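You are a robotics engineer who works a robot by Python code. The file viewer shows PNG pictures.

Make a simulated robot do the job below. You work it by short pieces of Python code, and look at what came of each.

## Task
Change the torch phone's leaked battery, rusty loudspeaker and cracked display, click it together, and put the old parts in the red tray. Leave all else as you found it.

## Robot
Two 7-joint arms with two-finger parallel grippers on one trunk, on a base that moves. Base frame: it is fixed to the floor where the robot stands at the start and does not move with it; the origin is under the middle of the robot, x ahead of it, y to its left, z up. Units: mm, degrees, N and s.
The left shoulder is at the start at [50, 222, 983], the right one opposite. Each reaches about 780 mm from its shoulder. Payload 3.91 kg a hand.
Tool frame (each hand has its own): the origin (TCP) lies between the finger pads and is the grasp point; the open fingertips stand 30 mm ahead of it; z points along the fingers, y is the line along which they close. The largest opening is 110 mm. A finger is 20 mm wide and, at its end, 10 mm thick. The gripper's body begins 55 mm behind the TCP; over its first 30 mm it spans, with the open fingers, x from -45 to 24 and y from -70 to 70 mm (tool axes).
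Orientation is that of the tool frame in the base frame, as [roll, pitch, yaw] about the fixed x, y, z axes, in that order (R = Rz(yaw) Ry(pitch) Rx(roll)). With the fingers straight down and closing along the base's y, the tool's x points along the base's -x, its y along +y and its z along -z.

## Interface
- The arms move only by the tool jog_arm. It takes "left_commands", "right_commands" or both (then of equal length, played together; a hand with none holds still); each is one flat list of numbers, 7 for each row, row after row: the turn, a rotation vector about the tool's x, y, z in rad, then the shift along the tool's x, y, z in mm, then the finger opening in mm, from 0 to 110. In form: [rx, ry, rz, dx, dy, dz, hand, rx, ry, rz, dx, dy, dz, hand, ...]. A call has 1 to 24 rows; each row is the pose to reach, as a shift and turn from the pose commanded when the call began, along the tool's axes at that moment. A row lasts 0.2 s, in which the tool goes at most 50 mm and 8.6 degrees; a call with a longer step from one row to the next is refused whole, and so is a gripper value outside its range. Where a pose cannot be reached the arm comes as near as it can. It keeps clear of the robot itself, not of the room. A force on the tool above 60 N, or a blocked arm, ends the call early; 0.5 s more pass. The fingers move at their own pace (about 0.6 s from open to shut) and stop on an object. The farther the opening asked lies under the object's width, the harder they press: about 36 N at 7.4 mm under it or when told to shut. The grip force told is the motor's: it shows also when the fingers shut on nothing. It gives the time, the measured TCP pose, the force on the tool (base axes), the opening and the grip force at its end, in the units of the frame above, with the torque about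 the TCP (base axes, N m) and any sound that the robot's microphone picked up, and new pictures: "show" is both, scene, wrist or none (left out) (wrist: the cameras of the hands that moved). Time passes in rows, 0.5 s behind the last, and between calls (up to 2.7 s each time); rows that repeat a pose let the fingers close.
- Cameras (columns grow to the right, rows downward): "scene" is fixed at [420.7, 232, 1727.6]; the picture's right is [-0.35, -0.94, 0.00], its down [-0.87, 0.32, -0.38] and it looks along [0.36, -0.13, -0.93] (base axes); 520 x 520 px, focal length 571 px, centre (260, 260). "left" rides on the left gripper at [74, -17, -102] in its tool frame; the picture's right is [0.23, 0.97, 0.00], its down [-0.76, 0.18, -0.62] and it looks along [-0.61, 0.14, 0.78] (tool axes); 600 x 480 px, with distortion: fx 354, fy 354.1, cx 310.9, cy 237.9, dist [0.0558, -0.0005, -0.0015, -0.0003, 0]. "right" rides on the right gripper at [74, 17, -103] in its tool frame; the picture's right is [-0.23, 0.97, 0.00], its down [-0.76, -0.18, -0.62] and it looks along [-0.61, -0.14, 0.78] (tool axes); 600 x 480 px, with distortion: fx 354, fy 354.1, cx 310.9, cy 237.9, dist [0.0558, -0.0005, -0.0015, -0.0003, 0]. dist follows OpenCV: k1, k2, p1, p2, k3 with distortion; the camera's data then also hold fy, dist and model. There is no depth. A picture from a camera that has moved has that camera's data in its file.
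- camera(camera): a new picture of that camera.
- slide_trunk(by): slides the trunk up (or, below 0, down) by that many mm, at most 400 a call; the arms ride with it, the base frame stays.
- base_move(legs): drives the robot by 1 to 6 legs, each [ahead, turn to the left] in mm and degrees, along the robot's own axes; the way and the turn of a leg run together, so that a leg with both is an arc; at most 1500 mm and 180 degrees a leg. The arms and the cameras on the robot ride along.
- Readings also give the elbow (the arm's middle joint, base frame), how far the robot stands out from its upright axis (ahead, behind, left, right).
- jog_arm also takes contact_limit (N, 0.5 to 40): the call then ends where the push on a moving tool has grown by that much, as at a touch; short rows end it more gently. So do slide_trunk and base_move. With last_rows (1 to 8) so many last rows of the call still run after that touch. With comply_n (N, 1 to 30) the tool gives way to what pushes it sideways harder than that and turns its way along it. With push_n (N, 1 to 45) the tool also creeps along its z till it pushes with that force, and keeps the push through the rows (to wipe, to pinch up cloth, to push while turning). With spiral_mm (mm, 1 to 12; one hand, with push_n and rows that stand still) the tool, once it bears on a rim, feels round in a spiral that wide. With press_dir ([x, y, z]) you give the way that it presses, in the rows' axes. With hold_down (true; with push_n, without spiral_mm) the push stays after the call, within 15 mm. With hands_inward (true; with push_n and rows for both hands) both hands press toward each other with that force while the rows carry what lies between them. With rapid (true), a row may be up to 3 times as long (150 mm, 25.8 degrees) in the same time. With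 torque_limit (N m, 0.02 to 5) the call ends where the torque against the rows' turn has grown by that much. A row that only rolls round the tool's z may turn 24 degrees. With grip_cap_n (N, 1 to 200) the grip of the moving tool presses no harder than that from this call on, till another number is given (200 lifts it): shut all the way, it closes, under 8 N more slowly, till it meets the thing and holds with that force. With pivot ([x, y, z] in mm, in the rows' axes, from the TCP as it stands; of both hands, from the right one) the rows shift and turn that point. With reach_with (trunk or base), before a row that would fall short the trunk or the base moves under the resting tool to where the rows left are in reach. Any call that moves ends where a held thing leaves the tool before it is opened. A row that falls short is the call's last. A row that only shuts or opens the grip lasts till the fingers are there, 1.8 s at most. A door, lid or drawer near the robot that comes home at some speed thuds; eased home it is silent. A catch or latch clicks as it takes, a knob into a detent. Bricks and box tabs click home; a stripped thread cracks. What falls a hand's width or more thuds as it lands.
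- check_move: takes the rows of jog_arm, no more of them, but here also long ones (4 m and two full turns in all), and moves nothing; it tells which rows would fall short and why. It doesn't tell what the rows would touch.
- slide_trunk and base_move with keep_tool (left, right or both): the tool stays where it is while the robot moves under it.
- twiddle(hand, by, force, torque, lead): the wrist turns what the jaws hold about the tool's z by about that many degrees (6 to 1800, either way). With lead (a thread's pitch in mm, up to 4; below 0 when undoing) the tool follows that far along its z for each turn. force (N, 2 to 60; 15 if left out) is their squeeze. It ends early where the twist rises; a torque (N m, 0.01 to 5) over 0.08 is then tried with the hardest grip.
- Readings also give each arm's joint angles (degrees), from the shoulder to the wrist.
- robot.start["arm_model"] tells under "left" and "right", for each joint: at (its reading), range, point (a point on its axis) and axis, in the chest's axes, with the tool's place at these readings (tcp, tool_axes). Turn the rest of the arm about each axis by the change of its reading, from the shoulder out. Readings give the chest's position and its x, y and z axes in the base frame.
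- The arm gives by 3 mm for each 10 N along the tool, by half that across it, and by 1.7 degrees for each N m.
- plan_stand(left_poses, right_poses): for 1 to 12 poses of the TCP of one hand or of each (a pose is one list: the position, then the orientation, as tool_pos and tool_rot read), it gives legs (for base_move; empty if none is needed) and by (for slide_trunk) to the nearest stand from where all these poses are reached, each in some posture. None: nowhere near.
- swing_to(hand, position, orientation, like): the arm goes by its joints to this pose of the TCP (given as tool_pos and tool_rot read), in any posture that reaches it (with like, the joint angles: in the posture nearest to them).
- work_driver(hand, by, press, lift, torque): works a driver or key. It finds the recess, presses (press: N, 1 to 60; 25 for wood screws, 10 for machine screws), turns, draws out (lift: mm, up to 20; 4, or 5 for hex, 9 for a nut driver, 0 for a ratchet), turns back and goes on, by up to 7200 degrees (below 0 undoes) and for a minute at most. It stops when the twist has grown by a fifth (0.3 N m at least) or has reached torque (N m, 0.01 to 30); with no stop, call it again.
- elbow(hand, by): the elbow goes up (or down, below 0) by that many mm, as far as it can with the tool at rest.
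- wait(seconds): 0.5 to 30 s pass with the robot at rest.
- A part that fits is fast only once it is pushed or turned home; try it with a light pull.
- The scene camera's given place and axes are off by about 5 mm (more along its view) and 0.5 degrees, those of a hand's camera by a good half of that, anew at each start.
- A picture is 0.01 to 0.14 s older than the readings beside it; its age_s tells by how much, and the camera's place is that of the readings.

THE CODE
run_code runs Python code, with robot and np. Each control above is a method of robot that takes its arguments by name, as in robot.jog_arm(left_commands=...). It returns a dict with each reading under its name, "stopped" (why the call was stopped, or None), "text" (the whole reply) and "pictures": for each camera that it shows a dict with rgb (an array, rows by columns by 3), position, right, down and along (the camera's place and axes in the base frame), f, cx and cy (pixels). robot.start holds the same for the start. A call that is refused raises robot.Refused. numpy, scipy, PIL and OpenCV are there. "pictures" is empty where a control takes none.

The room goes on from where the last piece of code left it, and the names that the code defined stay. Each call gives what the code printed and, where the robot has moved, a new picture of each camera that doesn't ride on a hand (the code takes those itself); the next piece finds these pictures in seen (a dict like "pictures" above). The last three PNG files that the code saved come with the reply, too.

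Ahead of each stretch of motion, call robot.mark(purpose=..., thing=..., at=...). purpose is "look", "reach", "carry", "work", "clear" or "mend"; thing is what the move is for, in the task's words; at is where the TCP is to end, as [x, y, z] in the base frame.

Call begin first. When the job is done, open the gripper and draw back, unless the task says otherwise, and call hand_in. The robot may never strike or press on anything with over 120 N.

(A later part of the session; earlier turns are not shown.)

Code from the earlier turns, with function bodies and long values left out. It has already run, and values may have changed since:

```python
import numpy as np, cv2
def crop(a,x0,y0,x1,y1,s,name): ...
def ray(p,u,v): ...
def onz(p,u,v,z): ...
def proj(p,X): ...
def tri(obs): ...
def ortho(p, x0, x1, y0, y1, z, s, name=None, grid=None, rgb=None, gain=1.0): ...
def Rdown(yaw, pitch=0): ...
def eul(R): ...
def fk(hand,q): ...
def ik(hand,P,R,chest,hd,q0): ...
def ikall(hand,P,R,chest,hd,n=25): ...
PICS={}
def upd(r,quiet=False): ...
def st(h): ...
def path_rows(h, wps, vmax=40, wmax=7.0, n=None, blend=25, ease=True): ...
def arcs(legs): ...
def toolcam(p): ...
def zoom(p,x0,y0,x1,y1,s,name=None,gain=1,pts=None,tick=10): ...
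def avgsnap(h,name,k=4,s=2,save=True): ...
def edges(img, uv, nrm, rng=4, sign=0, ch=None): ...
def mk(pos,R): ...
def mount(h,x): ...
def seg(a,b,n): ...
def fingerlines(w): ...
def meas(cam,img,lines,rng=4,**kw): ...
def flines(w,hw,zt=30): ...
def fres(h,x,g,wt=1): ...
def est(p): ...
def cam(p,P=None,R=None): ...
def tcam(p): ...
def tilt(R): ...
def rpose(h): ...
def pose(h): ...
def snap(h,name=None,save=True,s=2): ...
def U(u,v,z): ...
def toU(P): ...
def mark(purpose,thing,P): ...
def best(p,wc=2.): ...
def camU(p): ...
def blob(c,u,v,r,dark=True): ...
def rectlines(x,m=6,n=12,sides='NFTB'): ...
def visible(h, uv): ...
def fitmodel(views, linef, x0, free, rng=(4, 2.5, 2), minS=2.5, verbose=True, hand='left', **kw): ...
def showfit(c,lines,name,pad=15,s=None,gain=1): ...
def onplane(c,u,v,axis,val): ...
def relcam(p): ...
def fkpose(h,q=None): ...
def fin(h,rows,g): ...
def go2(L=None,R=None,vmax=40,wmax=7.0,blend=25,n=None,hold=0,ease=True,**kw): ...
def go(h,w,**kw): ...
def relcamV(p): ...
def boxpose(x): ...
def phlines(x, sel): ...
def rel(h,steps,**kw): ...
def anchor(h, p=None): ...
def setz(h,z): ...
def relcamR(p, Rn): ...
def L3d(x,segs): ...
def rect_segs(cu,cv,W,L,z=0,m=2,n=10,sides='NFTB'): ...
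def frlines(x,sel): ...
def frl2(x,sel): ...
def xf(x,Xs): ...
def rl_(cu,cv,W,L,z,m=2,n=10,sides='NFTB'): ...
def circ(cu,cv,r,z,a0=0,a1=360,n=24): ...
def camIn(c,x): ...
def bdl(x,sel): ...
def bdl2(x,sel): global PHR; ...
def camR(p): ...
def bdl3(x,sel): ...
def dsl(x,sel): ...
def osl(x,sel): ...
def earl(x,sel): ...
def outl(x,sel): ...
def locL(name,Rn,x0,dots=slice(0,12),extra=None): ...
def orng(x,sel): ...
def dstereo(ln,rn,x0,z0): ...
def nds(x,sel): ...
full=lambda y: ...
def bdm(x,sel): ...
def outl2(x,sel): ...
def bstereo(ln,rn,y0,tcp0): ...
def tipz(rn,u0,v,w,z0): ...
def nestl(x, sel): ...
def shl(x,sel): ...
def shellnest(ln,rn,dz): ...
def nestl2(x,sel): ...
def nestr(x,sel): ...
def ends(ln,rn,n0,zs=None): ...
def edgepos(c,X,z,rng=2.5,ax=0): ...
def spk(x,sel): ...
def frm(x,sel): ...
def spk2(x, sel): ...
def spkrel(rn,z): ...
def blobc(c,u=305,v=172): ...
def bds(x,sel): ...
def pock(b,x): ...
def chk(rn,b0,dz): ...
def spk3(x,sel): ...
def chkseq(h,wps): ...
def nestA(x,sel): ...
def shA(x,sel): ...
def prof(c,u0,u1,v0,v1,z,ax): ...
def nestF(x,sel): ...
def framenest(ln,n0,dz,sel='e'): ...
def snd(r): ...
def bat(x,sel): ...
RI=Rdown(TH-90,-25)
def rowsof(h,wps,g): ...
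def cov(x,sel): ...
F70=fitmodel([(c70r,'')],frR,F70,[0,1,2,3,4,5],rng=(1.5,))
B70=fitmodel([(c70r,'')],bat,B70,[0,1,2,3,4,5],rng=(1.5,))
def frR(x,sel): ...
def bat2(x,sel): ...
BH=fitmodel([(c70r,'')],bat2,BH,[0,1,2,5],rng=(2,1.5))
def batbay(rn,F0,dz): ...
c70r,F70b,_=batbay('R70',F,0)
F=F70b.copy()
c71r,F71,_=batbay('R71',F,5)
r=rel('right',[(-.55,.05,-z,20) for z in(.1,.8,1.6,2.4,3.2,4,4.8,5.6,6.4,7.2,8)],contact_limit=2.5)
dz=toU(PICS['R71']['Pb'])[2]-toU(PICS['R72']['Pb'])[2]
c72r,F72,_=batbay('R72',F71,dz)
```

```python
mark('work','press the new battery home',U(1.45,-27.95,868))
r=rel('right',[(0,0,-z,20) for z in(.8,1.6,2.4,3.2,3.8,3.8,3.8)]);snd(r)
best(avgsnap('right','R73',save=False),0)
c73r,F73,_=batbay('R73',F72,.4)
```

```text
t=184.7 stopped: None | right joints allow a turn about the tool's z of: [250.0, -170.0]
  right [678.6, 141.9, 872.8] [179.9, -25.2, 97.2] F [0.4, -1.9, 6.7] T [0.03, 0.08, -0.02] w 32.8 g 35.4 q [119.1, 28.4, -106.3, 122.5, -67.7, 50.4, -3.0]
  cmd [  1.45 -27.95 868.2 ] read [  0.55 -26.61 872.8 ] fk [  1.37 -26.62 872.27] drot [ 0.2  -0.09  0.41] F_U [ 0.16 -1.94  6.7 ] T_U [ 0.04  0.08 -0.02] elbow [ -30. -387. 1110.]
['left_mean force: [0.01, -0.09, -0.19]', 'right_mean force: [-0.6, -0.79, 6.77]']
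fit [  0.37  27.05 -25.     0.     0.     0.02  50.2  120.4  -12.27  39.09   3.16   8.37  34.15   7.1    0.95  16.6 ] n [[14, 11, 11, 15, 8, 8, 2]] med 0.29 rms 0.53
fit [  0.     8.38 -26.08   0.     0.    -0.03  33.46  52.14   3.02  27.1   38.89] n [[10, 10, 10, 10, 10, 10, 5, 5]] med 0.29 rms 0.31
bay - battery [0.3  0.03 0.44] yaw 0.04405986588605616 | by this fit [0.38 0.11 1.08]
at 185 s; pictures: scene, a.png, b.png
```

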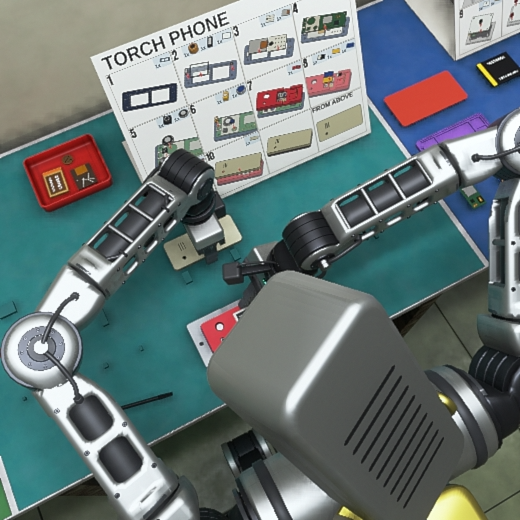

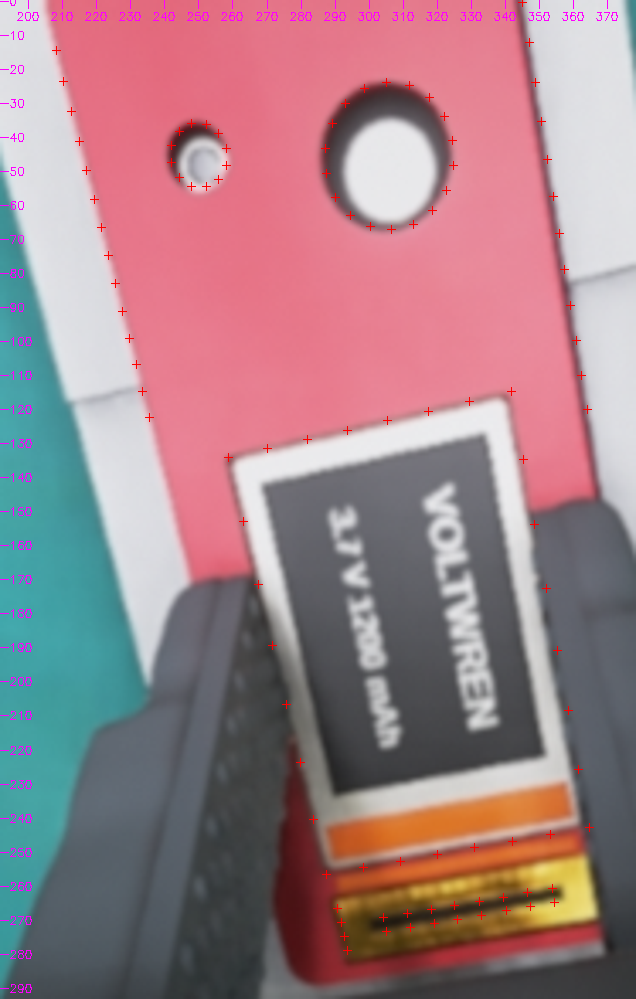

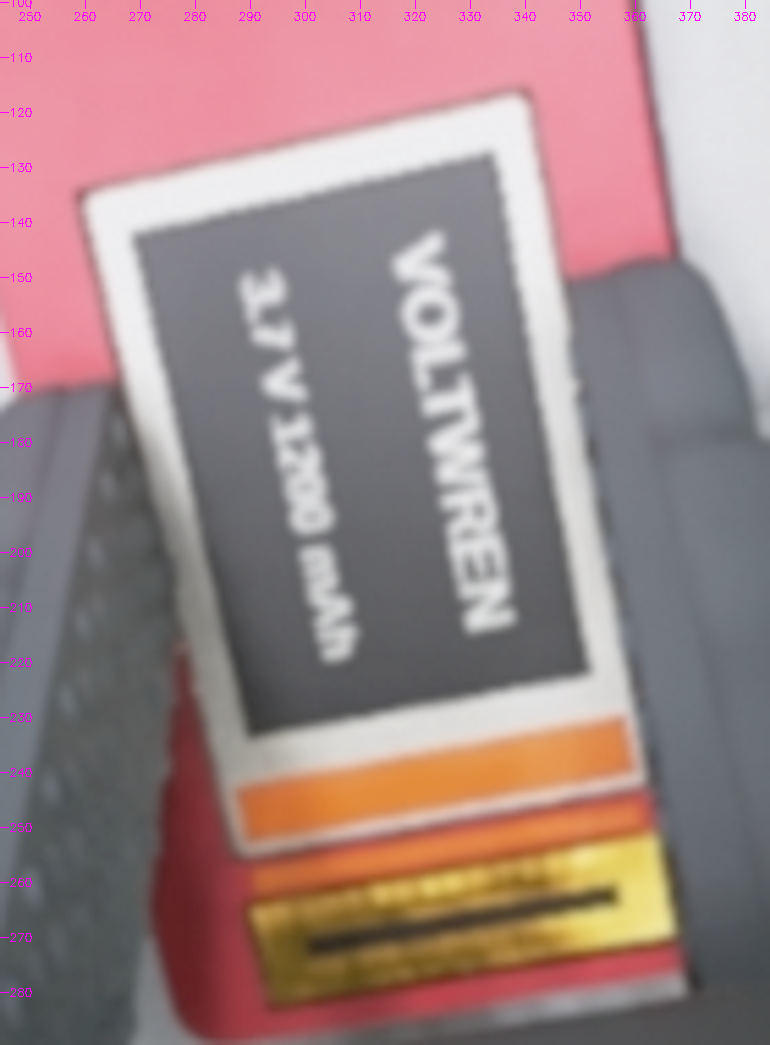

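```python
r=rel('right',[(0,0,-z,20) for z in(.8,1.6,2.4,2.8,2.8,2.8)]);snd(r)
best(avgsnap('right','R74',save=False),0)
c74r,F74,_=batbay('R74',F73,0)
```

```text
t=186.0 stopped: None | right joints allow a turn about the tool's z of: [250.0, -170.0]
  right [678.6, 141.9, 872.6] [179.8, -25.3, 97.1] F [-2.1, -1.6, 13.6] T [-0.03, 0.13, 0.04] w 32.8 g 36.6 q [119.0, 28.5, -106.3, 122.6, -67.8, 50.2, -3.0]
  cmd [  1.45 -27.95 865.4 ] read [  0.55 -26.61 872.6 ] fk [ -0.56 -26.82 871.57] drot [ 0.3  -0.18  0.27] F_U [-2.28 -1.32 13.6 ] T_U [-0.01  0.13  0.04] elbow [ -30. -386. 1108.]
['left_mean force: [0.32, -0.25, -0.03]', 'right_mean force: [-0.79, -1.55, 13.13]']
fit [  0.36  27.   -25.01   0.     0.    -0.01  50.2  120.4  -12.27  39.09   3.16   8.37  34.15   7.1    0.95  16.6 ] n [[14, 11, 11, 16, 8, 8, 2]] med 0.26 rms 0.53
fit [  0.     8.39 -26.06   0.     0.    -0.02  33.46  52.14   3.02  27.1   38.89] n [[10, 10, 10, 10, 10, 10, 5, 5]] med 0.28 rms 0.31
bay - battery [ 0.28 -0.01  0.44] yaw 0.013690091873997171 | by this fit [0.35 0.07 1.05]
at 186 s; pictures: scene, a.png, b.png
```

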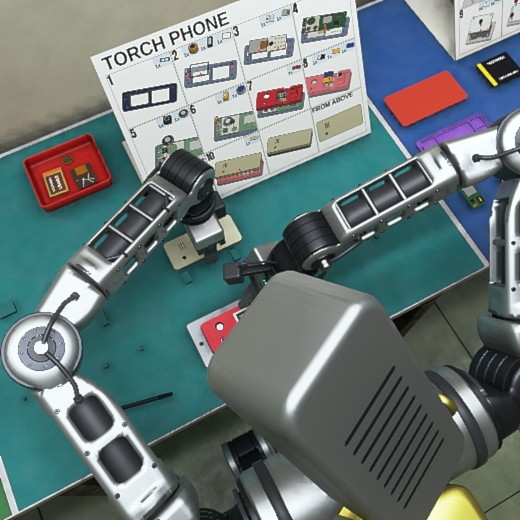

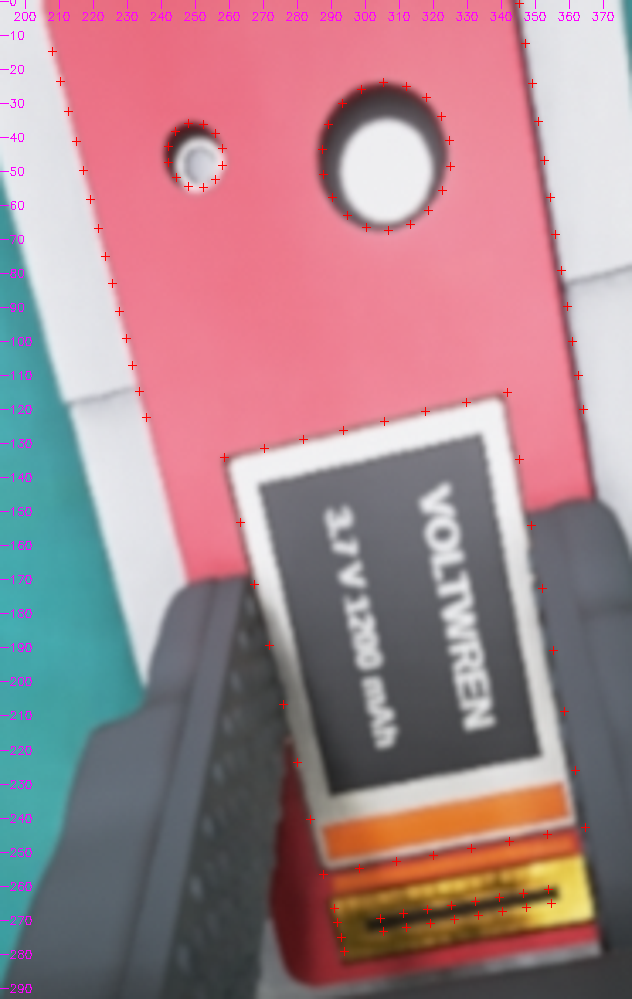

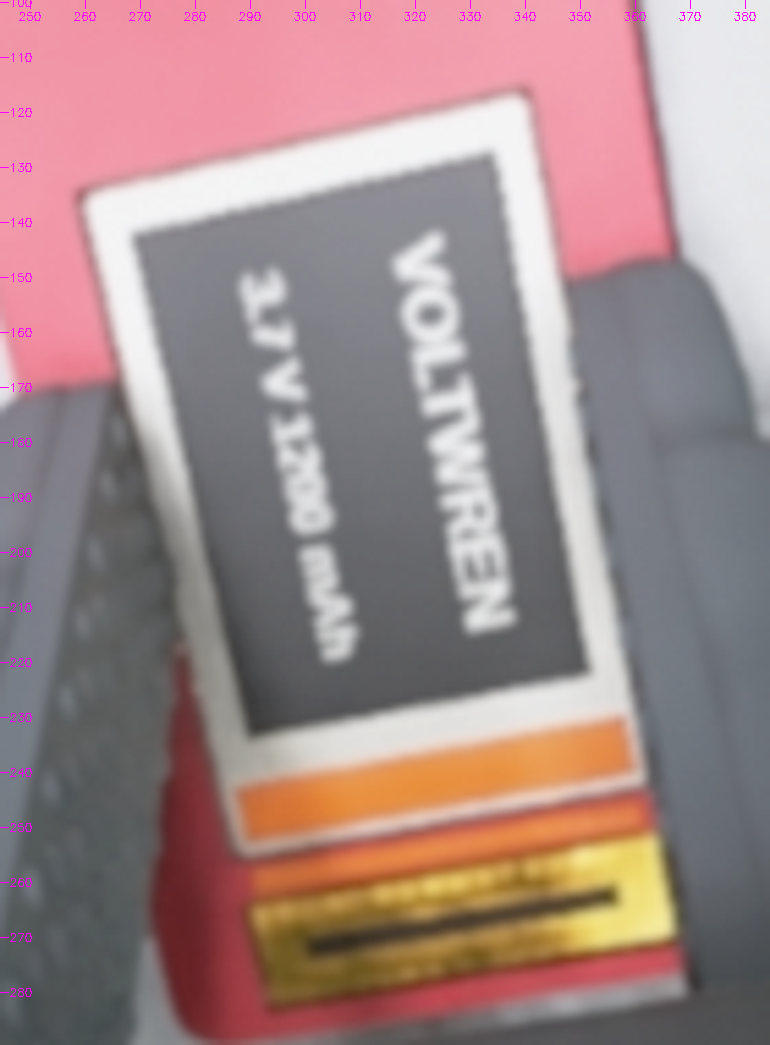

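```python
mark('work','light pull on the new battery',U(1.45,-27.95,873.2))
r=rel('right',[(0,0,z,20) for z in(2.5,5,6.8,7.6,7.6,7.6)]);snd(r)
best(avgsnap('right','R75',save=False),0)
c75r,F75,_=batbay('R75',F73,-1)
def nestR(x,sel):
    W,L=x[6:8];return xf(x[:6],[seg([-W/2,21,0],[-W/2,52,0],10),seg([W/2,21,0],[W/2,52,0],10),seg([W/2-1.5,18,0],[W/2-10,18,0],5)])
for k in('R74','R75'):
    c=relcamR(PICS[k],RI);fitmodel([(c,'')],nestR,np.r_[.4,26,-40.5,0,0,0,78,162],[0,1,2,5],rng=(4,2,1.5))
```

```text
t=187.3 stopped: None | right joints allow a turn about the tool's z of: [250.0, -170.0]
  right [679.4, 142.7, 873.2] [180.0, -25.0, 97.1] F [-0.8, -1.5, -1.3] T [-0.02, 0.03, 0.03] w 32.8 g 35.8 q [119.1, 28.3, -106.0, 122.2, -67.3, 50.9, -3.2]
  cmd [  1.45 -27.95 873.  ] read [  1.44 -25.91 873.2 ] fk [  0.37 -26.77 872.91] drot [ 0.   -0.    0.35] F_U [-0.98 -1.39 -1.3 ] T_U [-0.02  0.03  0.03] elbow [ -29. -387. 1112.]
['left_mean force: [-0.46, -0.26, -0.17]', 'right_mean force: [-1.25, -0.85, -0.16]']
fit [  0.08  26.91 -25.95   0.     0.     0.09  50.2  120.4  -12.27  39.09   3.16   8.37  34.15   7.1    0.95  16.6 ] n [[14, 11, 11, 14, 8, 8, 2]] med 0.28 rms 0.54
fit [  0.03   8.42 -25.84   0.     0.    -0.02  33.46  52.14   3.02  27.1   38.89] n [[10, 10, 10, 10, 10, 10, 5, 5]] med 0.23 rms 0.24
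bay - battery [ 0.03 -0.1  -0.51] yaw 0.11030242123916266 | by this fit [ 0.08 -0.06 -0.11]
fit [ -1.42 121.44 -45.47   0.     0.    -0.07  78.   162.  ] n [[0, 0, 0]] med nan rms nan
fit [ 28.92  95.35  42.76   0.     0.    -0.4   78.   162.  ] n [[0, 0, 0]] med nan rms nan
at 187 s; pictures: scene, a.png, b.png
```

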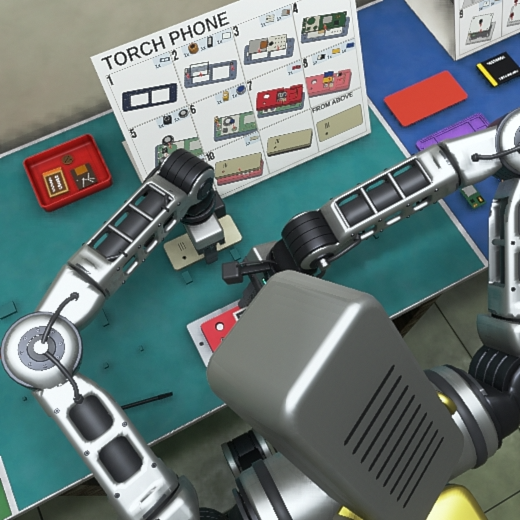

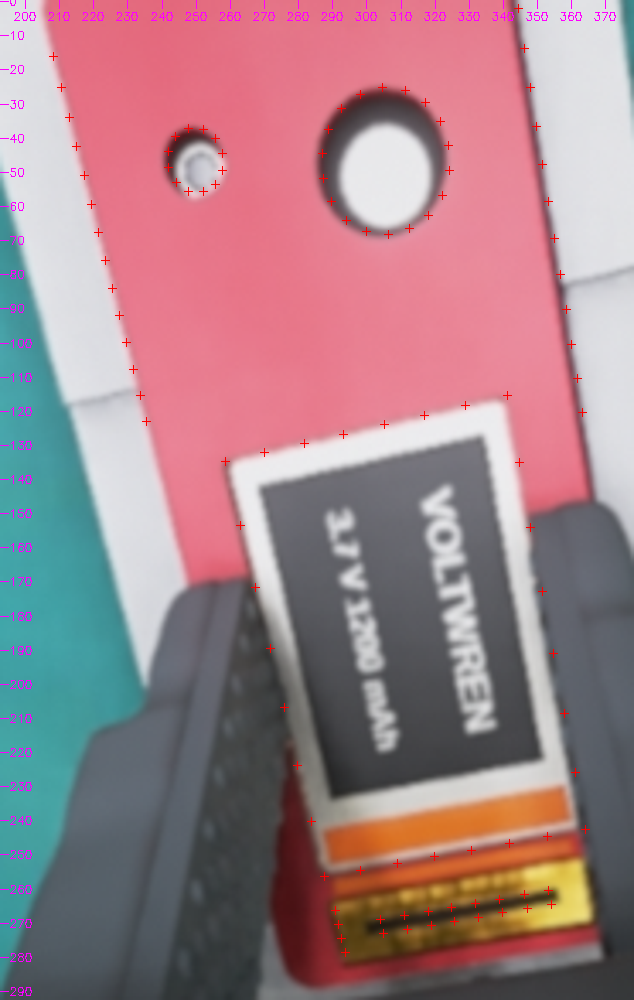

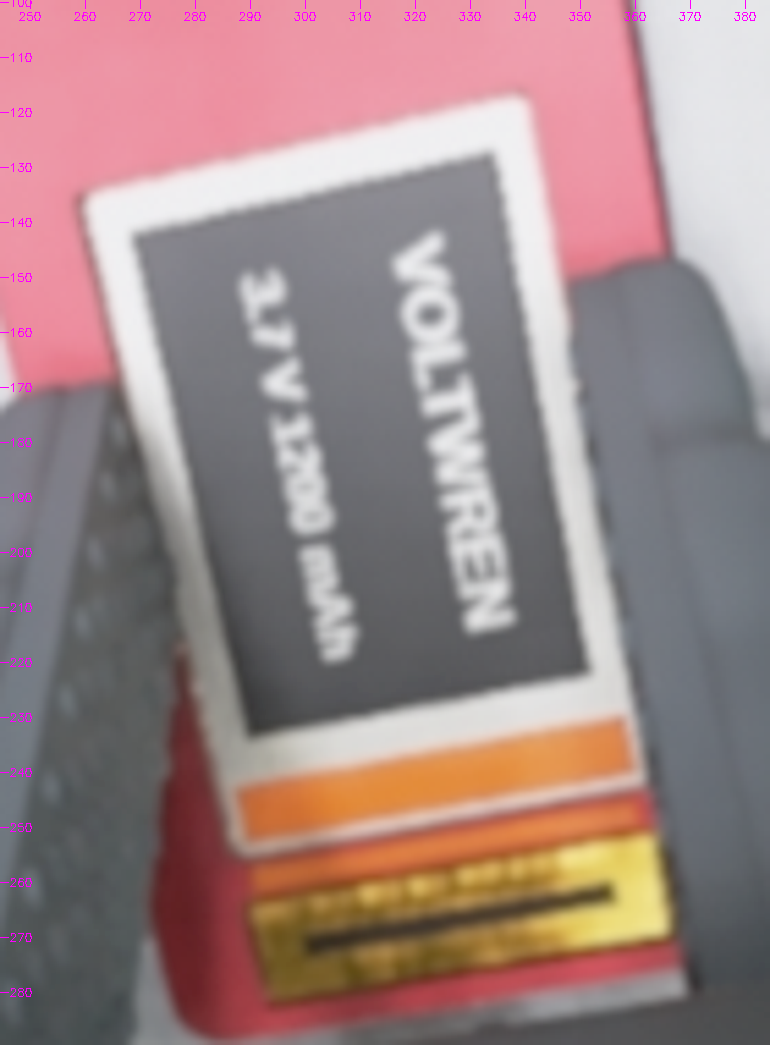

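```python
mark('mend','new battery: grip higher so the fingertips clear the notch floor',U(1.45,-27.6,874.2))
r=rel('right',[(0,0,0,38),(0,.2,.6,38),(0,.3,1.2,38),(0,.3,1.2,20)]);snd(r)
best(avgsnap('right','R76',save=False),0)
c76r,F76,B76=batbay('R76',F75,-1)
```

```text
t=188.7 stopped: None | right joints allow a turn about the tool's z of: [250.0, -170.0]
  right [678.7, 142.6, 875.8] [180.0, -25.0, 97.1] F [-0.9, 0.3, 0.4] T [-0.01, 0.06, 0.04] w 32.7 g 36.6 q [119.2, 28.3, -105.8, 122.2, -67.1, 51.1, -3.2]
  cmd [  1.45 -27.65 874.2 ] read [  0.73 -25.92 875.8 ] fk [ -0.16 -26.56 874.2 ] drot [ 0.   -0.    0.35] F_U [-0.86  0.41  0.4 ] T_U [-0.    0.06  0.04] elbow [ -32. -388. 1110.]
[]
fit [  0.08  26.82 -27.29   0.     0.     0.04  50.2  120.4  -12.27  39.09   3.16   8.37  34.15   7.1    0.95  16.6 ] n [[14, 12, 11, 13, 8, 8, 3]] med 0.18 rms 0.53
fit [  0.02   8.36 -27.28   0.     0.     0.01  33.46  52.14   3.02  27.1   38.89] n [[10, 10, 10, 10, 10, 10, 5, 5]] med 0.21 rms 0.23
bay - battery [ 0.02 -0.19 -1.84] yaw 0.06556744988277001 | by this fit [ 0.08 -0.09 -0.01]
at 189 s; pictures: scene, a.png, b.png
```

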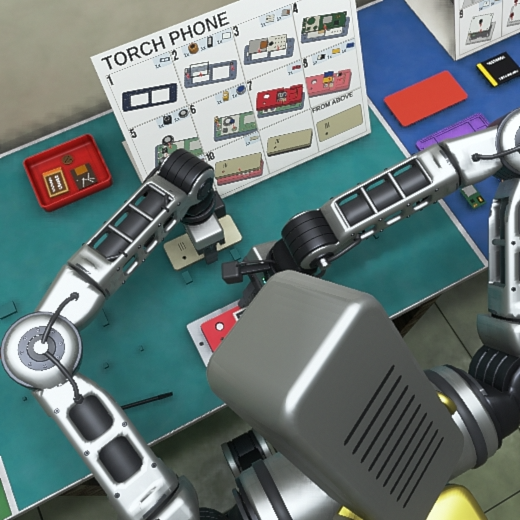

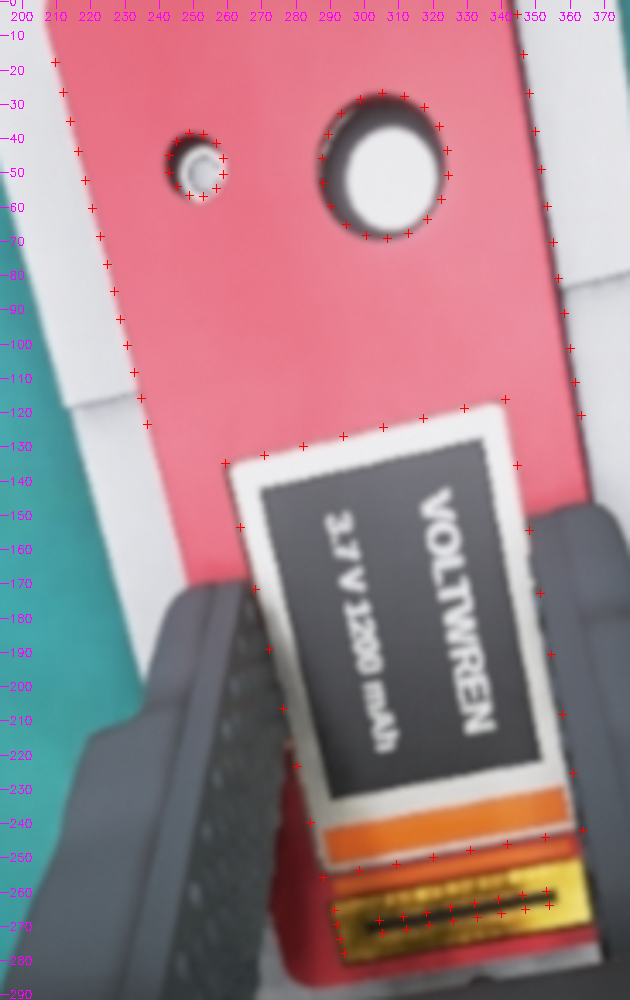

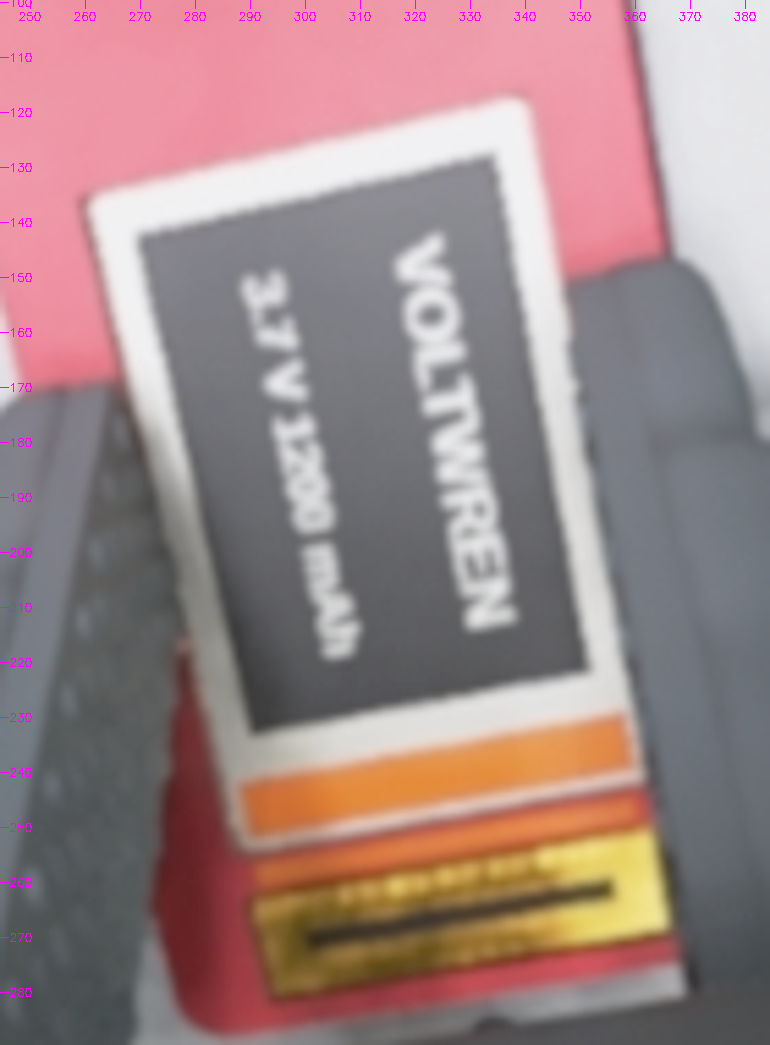

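```python
mark('work','press the new battery home',U(1.45,-27.65,867))
r=rel('right',[(0,0,-z,20) for z in(1.2,2.4,3.6,4.8,6,7,7,7)]);snd(r)
best(avgsnap('right','R77',save=False),0)
c77r,F77,B77=batbay('R77',F76,1.2)
```

```text
t=190.4 stopped: None | right joints allow a turn about the tool's z of: [250.0, -170.0] ; heard: snap
  right [678.7, 143.0, 874.0] [-180.0, -25.2, 97.1] F [-3.1, -0.7, 12.8] T [-0.04, 0.15, 0.02] w 32.7 g 36.3 q [118.8, 28.4, -105.9, 122.2, -67.4, 50.8, -3.2]
  cmd [  1.45 -27.65 867.2 ] read [  0.78 -25.53 874.  ] fk [ -0.16 -26.48 872.77] drot [ 0.2  -0.    0.35] F_U [-3.16 -0.31 12.8 ] T_U [-0.02  0.15  0.02] elbow [ -31. -387. 1106.]
['left_mean force: [-0.26, -0.28, 0.11]', 'right_mean force: [-2.73, -0.79, 13.55]', 'heard: snap']
fit [  0.48  27.01 -26.18   0.     0.     0.05  50.2  120.4  -12.27  39.09   3.16   8.37  34.15   7.1    0.95  16.6 ] n [[14, 11, 10, 12, 8, 8, 2]] med 0.2 rms 0.49
fit [ -0.02   8.32 -27.47   0.     0.    -0.01  33.46  52.14   3.02  27.1   38.89] n [[10, 10, 10, 10, 10, 10, 5, 5]] med 0.28 rms 0.31
bay - battery [ 0.42 -0.   -0.73] yaw 0.07066339597207263 | by this fit [0.52 0.14 1.29]
at 190 s; pictures: scene, a.png, b.png
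```

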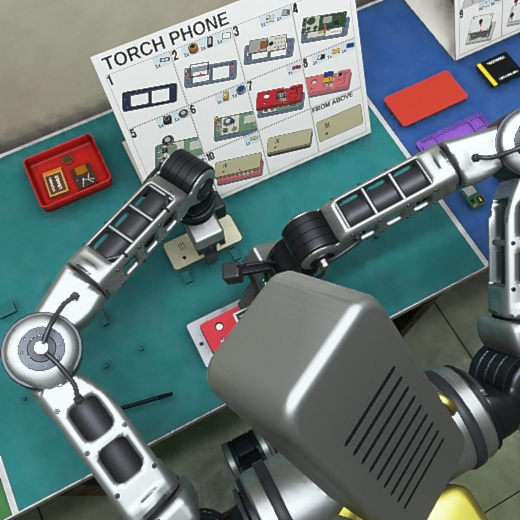

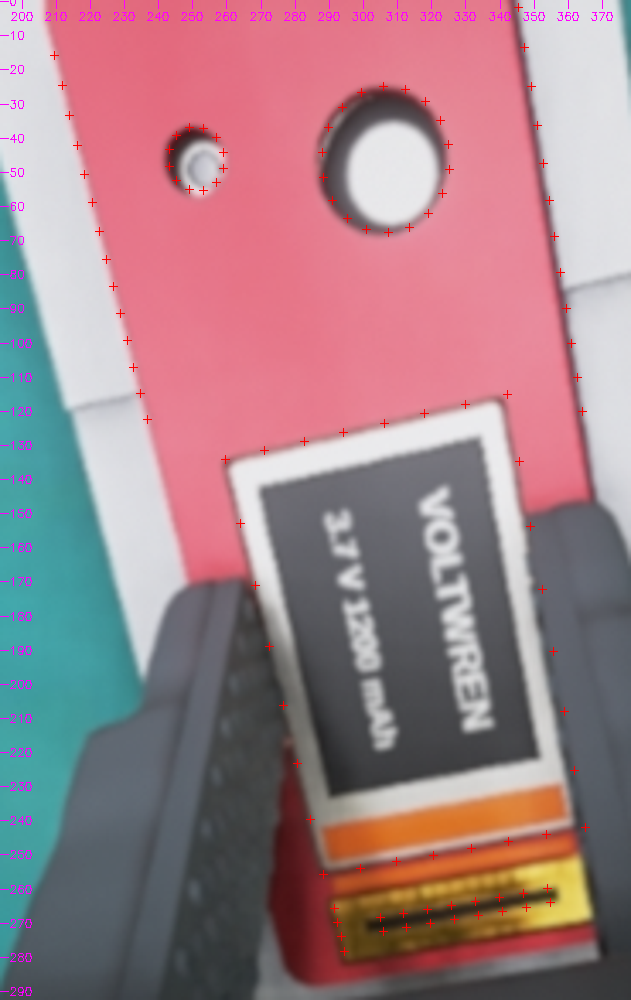

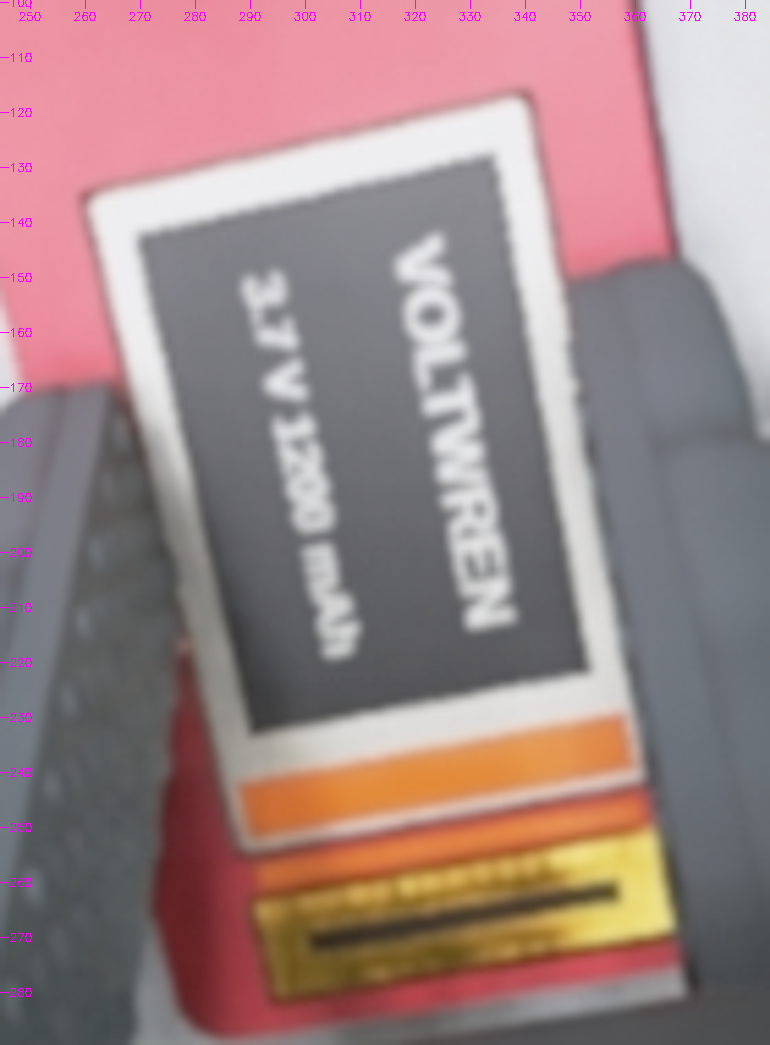

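```python
mark('work','light pull on the new battery',U(1.45,-27.65,875.6))
r=rel('right',[(0,0,z,20) for z in(2.5,5,7.2,8.4,8.4,8.4)]);snd(r)
best(avgsnap('right','R78',save=False),0)
c78r,F78,B78=batbay('R78',F77,0)
def nestR(x,sel):
    W,L=x[6:8];return xf(x[:6],[seg([-W/2,21,0],[-W/2,48,0],10),seg([W/2,21,0],[W/2,48,0],10)])
for k in('R74','R75','R77','R78'):
    c=relcamR(PICS[k],RI);print(k,toU(PICS[k]['Pb']),end=' ');fitmodel([(c,'')],nestR,np.r_[.4,26,-41,0,0,0,78,162],[0,2,5],rng=(4,2,1.5))
```

```text
t=191.9 stopped: None | right joints allow a turn about the tool's z of: [250.0, -170.0]
  right [679.1, 140.2, 876.8] [-180.0, -24.9, 97.0] F [-0.7, 0.2, -0.3] T [-0.04, -0.03, -0.02] w 32.7 g 36.2 q [119.2, 28.8, -105.5, 122.3, -67.0, 51.5, -3.4]
  cmd [  1.45 -27.65 875.6 ] read [  0.83 -28.36 876.8 ] fk [  2.28 -27.57 876.2 ] drot [-0.1   0.    0.25] F_U [-0.67  0.29 -0.3 ] T_U [-0.04 -0.02 -0.02] elbow [ -31. -388. 1109.]
['left_mean force: [-0.29, -0.09, 0.05]', 'right_mean force: [-0.99, 1.8, -0.27]']
fit [  0.51  27.   -26.14   0.     0.     0.06  50.2  120.4  -12.27  39.09   3.16   8.37  34.15   7.1    0.95  16.6 ] n [[14, 11, 11, 12, 8, 8, 2]] med 0.2 rms 0.52
fit [ -0.01   8.31 -27.47   0.     0.    -0.01  33.46  52.14   3.02  27.1   38.89] n [[10, 10, 10, 10, 10, 10, 5, 5]] med 0.3 rms 0.31
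bay - battery [ 0.45 -0.01 -0.7 ] yaw 0.07726278053027107 | by this fit [0.54 0.14 1.33]
R74 [  0.77 -26.02 872.06] fit [ -0.9   26.   -42.21   0.     0.     0.01  78.   162.  ] n [[10, 9]] med 0.06 rms 0.17
R75 [  1.05 -26.21 874.05] fit [ 28.5   26.    44.27   0.     0.    -0.05  78.   162.  ] n [[9, 0]] med 0.06 rms 0.06
R77 [  0.78 -25.76 873.47] fit [ -0.79  26.   -43.48   0.     0.    -0.04  78.   162.  ] n [[10, 10]] med 0.04 rms 0.06
R78 [  1.02 -27.99 876.7 ] fit [ -63.82   26.   -230.78    0.      0.     -0.54   78.    162.  ] n [[10, 0]] med 0.05 rms 0.05
at 192 s; pictures: scene, a.png, b.png
```

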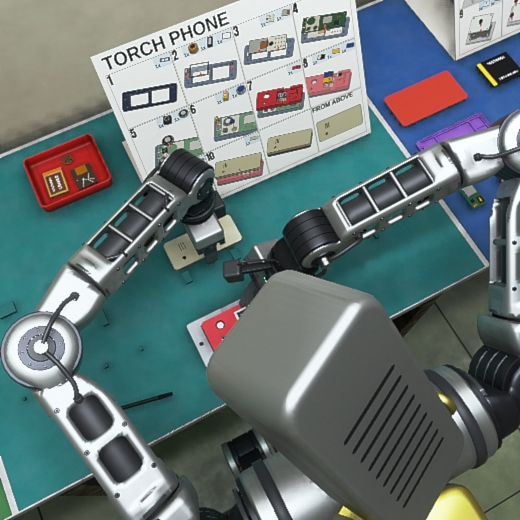

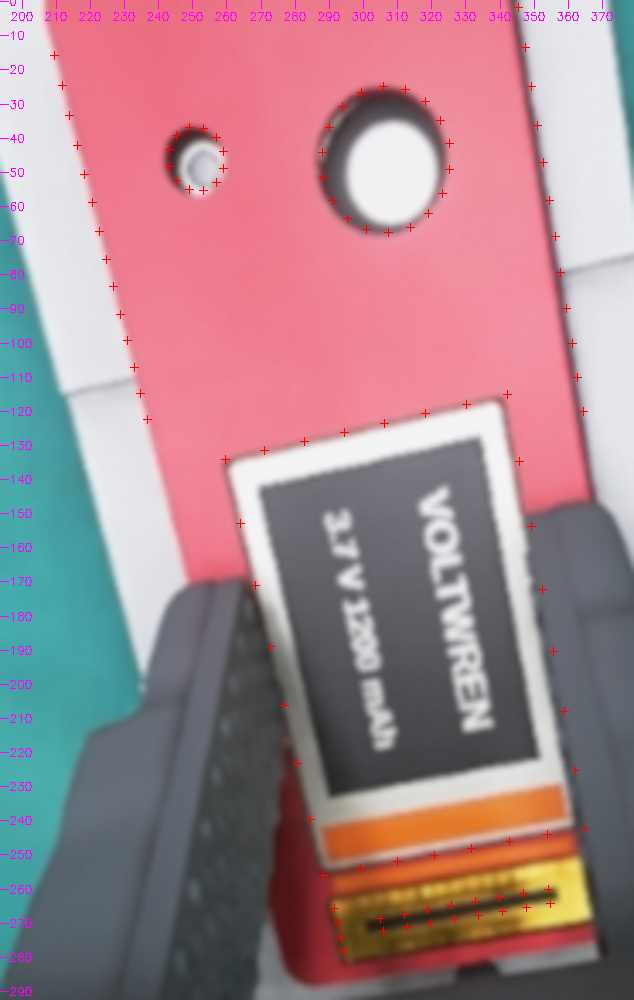

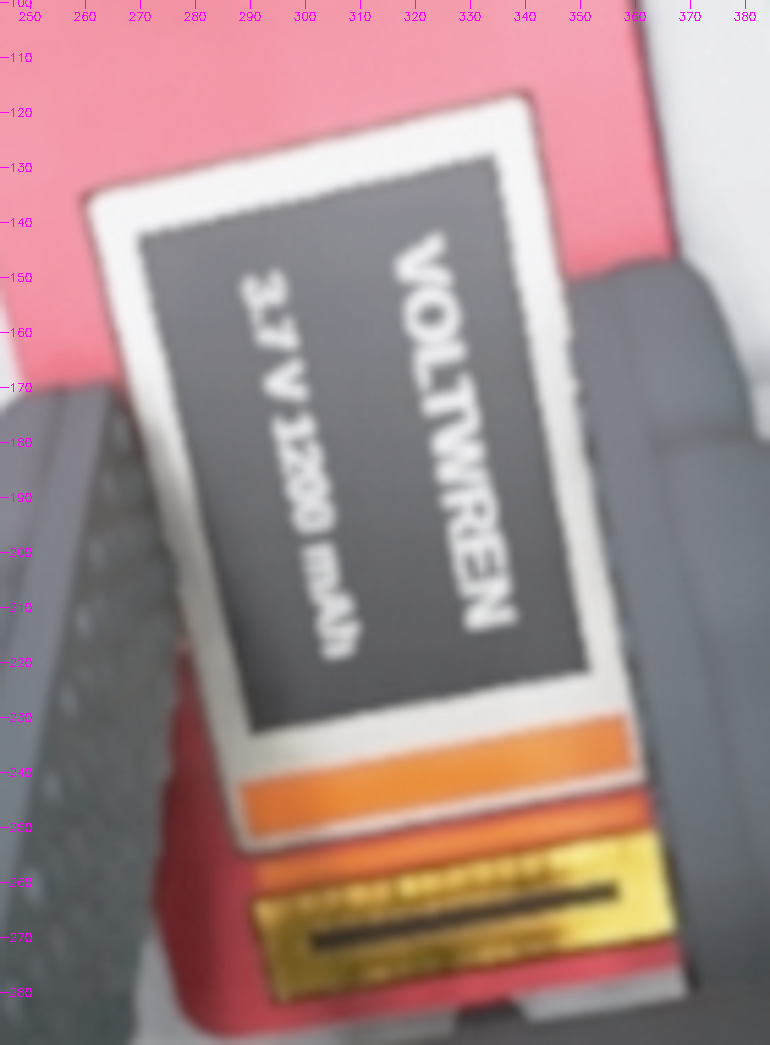

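```python
mark('carry','phone back onto the floor of its nest',U(1.45,-27,871))
r=rel('right',[(0,.5,-.6,20),(0,.8,-1.5,20),(0,.8,-2.4,20),(0,.8,-3.3,20),(0,.8,-4.2,20),(0,.8,-5,20),(0,.8,-5,20),(0,.8,-5,20)]);snd(r)
best(avgsnap('right','R79'),0)
def nestR(x,sel):
    W,L=x[6:8];return xf(x[:6],[seg([-W/2,21,0],[-W/2,48,0],10),seg([W/2,21,0],[W/2,48,0],10)])
for k in('R77','R78','R79'):
    c=relcamR(PICS[k],RI);print(k,toU(PICS[k]['Pb']),end=' ');n=fitmodel([(c,'')],nestR,np.r_[-.8,26,-44.5,0,0,0,78,162],[0,2,5],rng=(5,2,1.5))
    print('   notch edge v',edgepos(c,seg([29,44.5,n[2]],[36,44.5,n[2]],4),n[2],rng=8,ax=1)[0])
```

```text
t=193.6 stopped: None | right joints allow a turn about the tool's z of: [250.0, -170.0]
  right [679.8, 142.7, 876.2] [179.4, -25.3, 97.4] F [-0.3, -2.2, 9.8] T [0.07, -0.16, 0.05] w 32.7 g 36.3 q [119.0, 28.4, -105.6, 122.3, -67.8, 50.9, -3.0]
  cmd [  1.45 -26.85 870.6 ] read [  1.84 -25.96 876.2 ] fk [  2.02 -25.59 874.84] drot [ 0.3  -0.54  0.39] F_U [-0.57 -2.15  9.8 ] T_U [ 0.05 -0.17  0.05] elbow [ -30. -389. 1108.]
['left_mean force: [0.39, 0.32, -0.04]', 'right_mean force: [-0.5, -2.46, 9.88]']
R77 [  0.78 -25.76 873.47] fit [ -0.79  26.   -43.48   0.     0.    -0.03  78.   162.  ] n [[10, 10]] med 0.04 rms 0.06
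   notch edge v [46.87 46.86 46.85 46.79]
R78 [  1.02 -27.99 876.7 ] fit [ -1.65  26.   -46.09   0.     0.     0.04  78.   162.  ] n [[9, 10]] med 0.02 rms 0.11
   notch edge v [47.72 46.39 47.7  47.69]
R79 [  1.94 -25.41 876.06] fit [ -1.88  26.   -45.48   0.     0.    -0.02  78.   162.  ] n [[10, 10]] med 0.06 rms 0.08
   notch edge v [46.48 46.51 46.54 46.49]
at 194 s; pictures: scene, R79.png
```

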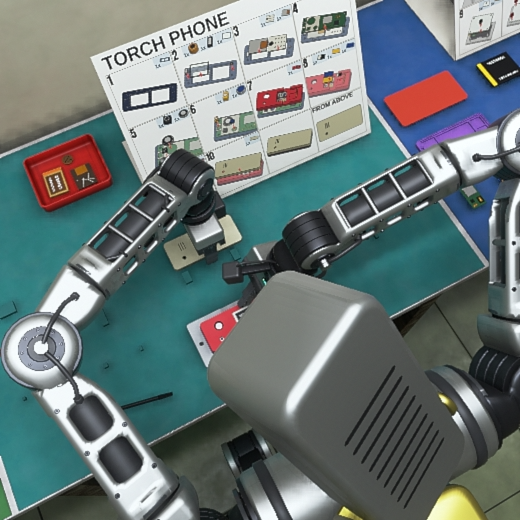

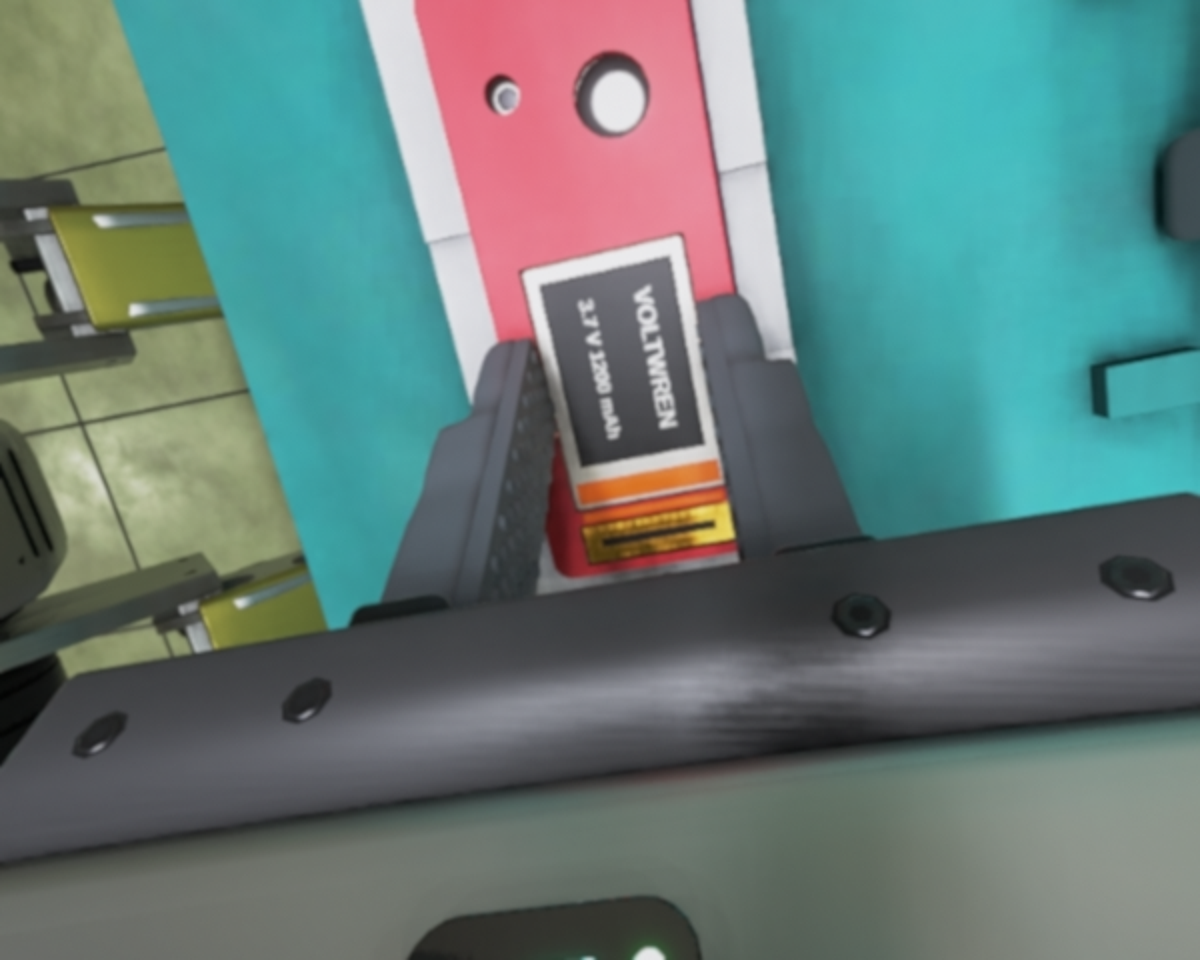

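```python
mark('mend','phone: off the nest rim, back over the pocket',U(0.1,-27,874.8))
r=rel('right',[(0,0,2.2,20),(-.4,-.1,4,20),(-1.3,-.3,4.3,20),(-1.3,-.3,4.3,20),(-1.3,-.3,4.3,20)]);snd(r)
best(avgsnap('right','R80',save=False),0)
def nr_(k):
    c=relcamR(PICS[k],RI);print(k,toU(PICS[k]['Pb']),end=' ');n=fitmodel([(c,'')],nestR,np.r_[-.8,26,-44.5,0,0,0,78,162],[0,2,5],rng=(5,2,1.5))
    print('   notch edge v',edgepos(c,seg([29,46.5,n[2]],[36,46.5,n[2]],4),n[2],rng=6,ax=1)[0],edgepos(c,seg([-37,46.5,n[2]],[-31,46.5,n[2]],4),n[2],rng=6,ax=1)[0]);return n
for k in('R72','R76','R77','R80'): nr_(k)
```

```text
t=194.7 stopped: None | right joints allow a turn about the tool's z of: [250.0, -170.0]
  right [677.6, 142.7, 875.6] [179.9, -25.0, 97.1] F [0.6, 1.2, 0.0] T [-0.05, -0.02, -0.02] w 32.7 g 35.8 q [119.1, 28.3, -105.4, 122.4, -67.4, 51.4, -2.7]
  cmd [  0.15 -27.15 874.9 ] read [ -0.35 -25.69 875.6 ] fk [ -0.64 -26.49 876.51] drot [-0.   -0.09  0.31] F_U [0.75 1.12 0.  ] T_U [-0.05 -0.01 -0.02] elbow [ -30. -388. 1108.]
['left_mean force: [0.09, -0.24, -0.12]', 'right_mean force: [0.48, -0.27, 0.04]']
R72 [  0.73 -27.07 873.65] fit [ -1.08  26.   -43.1    0.     0.     0.01  78.   162.  ] n [[10, 10]] med 0.05 rms 0.14
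   notch edge v [47.34 47.29 47.27 47.34] [47.38 47.27 47.31 47.36]
R76 [  0.77 -25.99 875.13] fit [ -1.17  26.   -44.53   0.     0.     0.    78.   162.  ] n [[10, 10]] med 0.07 rms 0.19
   notch edge v [47.41 47.33 47.3  47.35] [47.35 47.31 47.28 47.36]
R77 [  0.78 -25.76 873.47] fit [ -0.79  26.   -43.48   0.     0.    -0.03  78.   162.  ] n [[10, 10]] med 0.04 rms 0.06
   notch edge v [46.88 46.85 46.85 46.8 ] [46.89 46.88 46.8  46.8 ]
R80 [  0.03 -25.68 875.31] fit [  0.11  26.   -45.23   0.     0.     0.09  78.   162.  ] n [[10, 10]] med 0.05 rms 0.12
   notch edge v [47.18 47.14 47.15 47.11] [47.19 47.11 47.04 47.09]
at 195 s; pictures: scene
```

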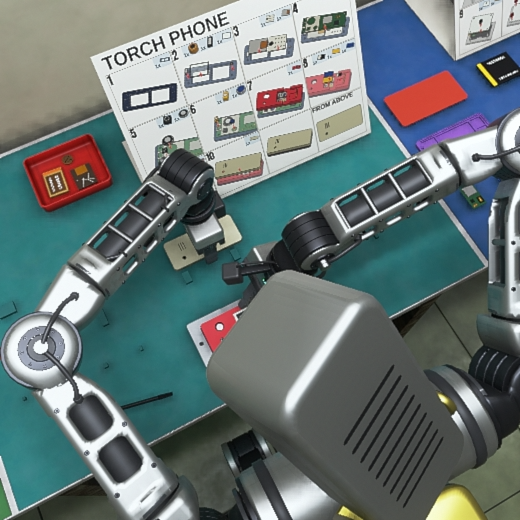

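```python
r=rel('right',[(.1,0,-z,20) for z in(.7,1.4,2.1,2.8,3.4,3.4,3.4)]);snd(r)
best(avgsnap('right','R81',save=False),0);n=nr_('R81')
```

```text
t=196.2 stopped: None | right joints allow a turn about the tool's z of: [250.0, -170.0]
  right [677.4, 142.0, 874.3] [-180.0, -25.2, 97.1] F [-2.0, -0.1, 4.7] T [-0.04, 0.06, 0.04] w 32.7 g 36.2 q [118.7, 28.5, -105.6, 122.3, -67.6, 51.1, -3.0]
  cmd [  0.25 -27.15 871.5 ] read [ -0.63 -26.36 874.3 ] fk [  0.49 -26.82 874.86] drot [ 0.2  -0.    0.35] F_U [-2.    0.15  4.7 ] T_U [-0.03  0.06  0.04] elbow [ -30. -387. 1106.]
['left_mean force: [-0.27, 0.12, -0.13]', 'right_mean force: [-1.4, 0.06, 5.15]']
R81 [  0.36 -26.18 873.58] fit [ -0.56  26.   -43.51   0.     0.    -0.08  78.   162.  ] n [[10, 10]] med 0.03 rms 0.06
   notch edge v [47.02 47.   46.93 46.95] [47.03 47.   46.92 46.98]
at 196 s; pictures: scene
```

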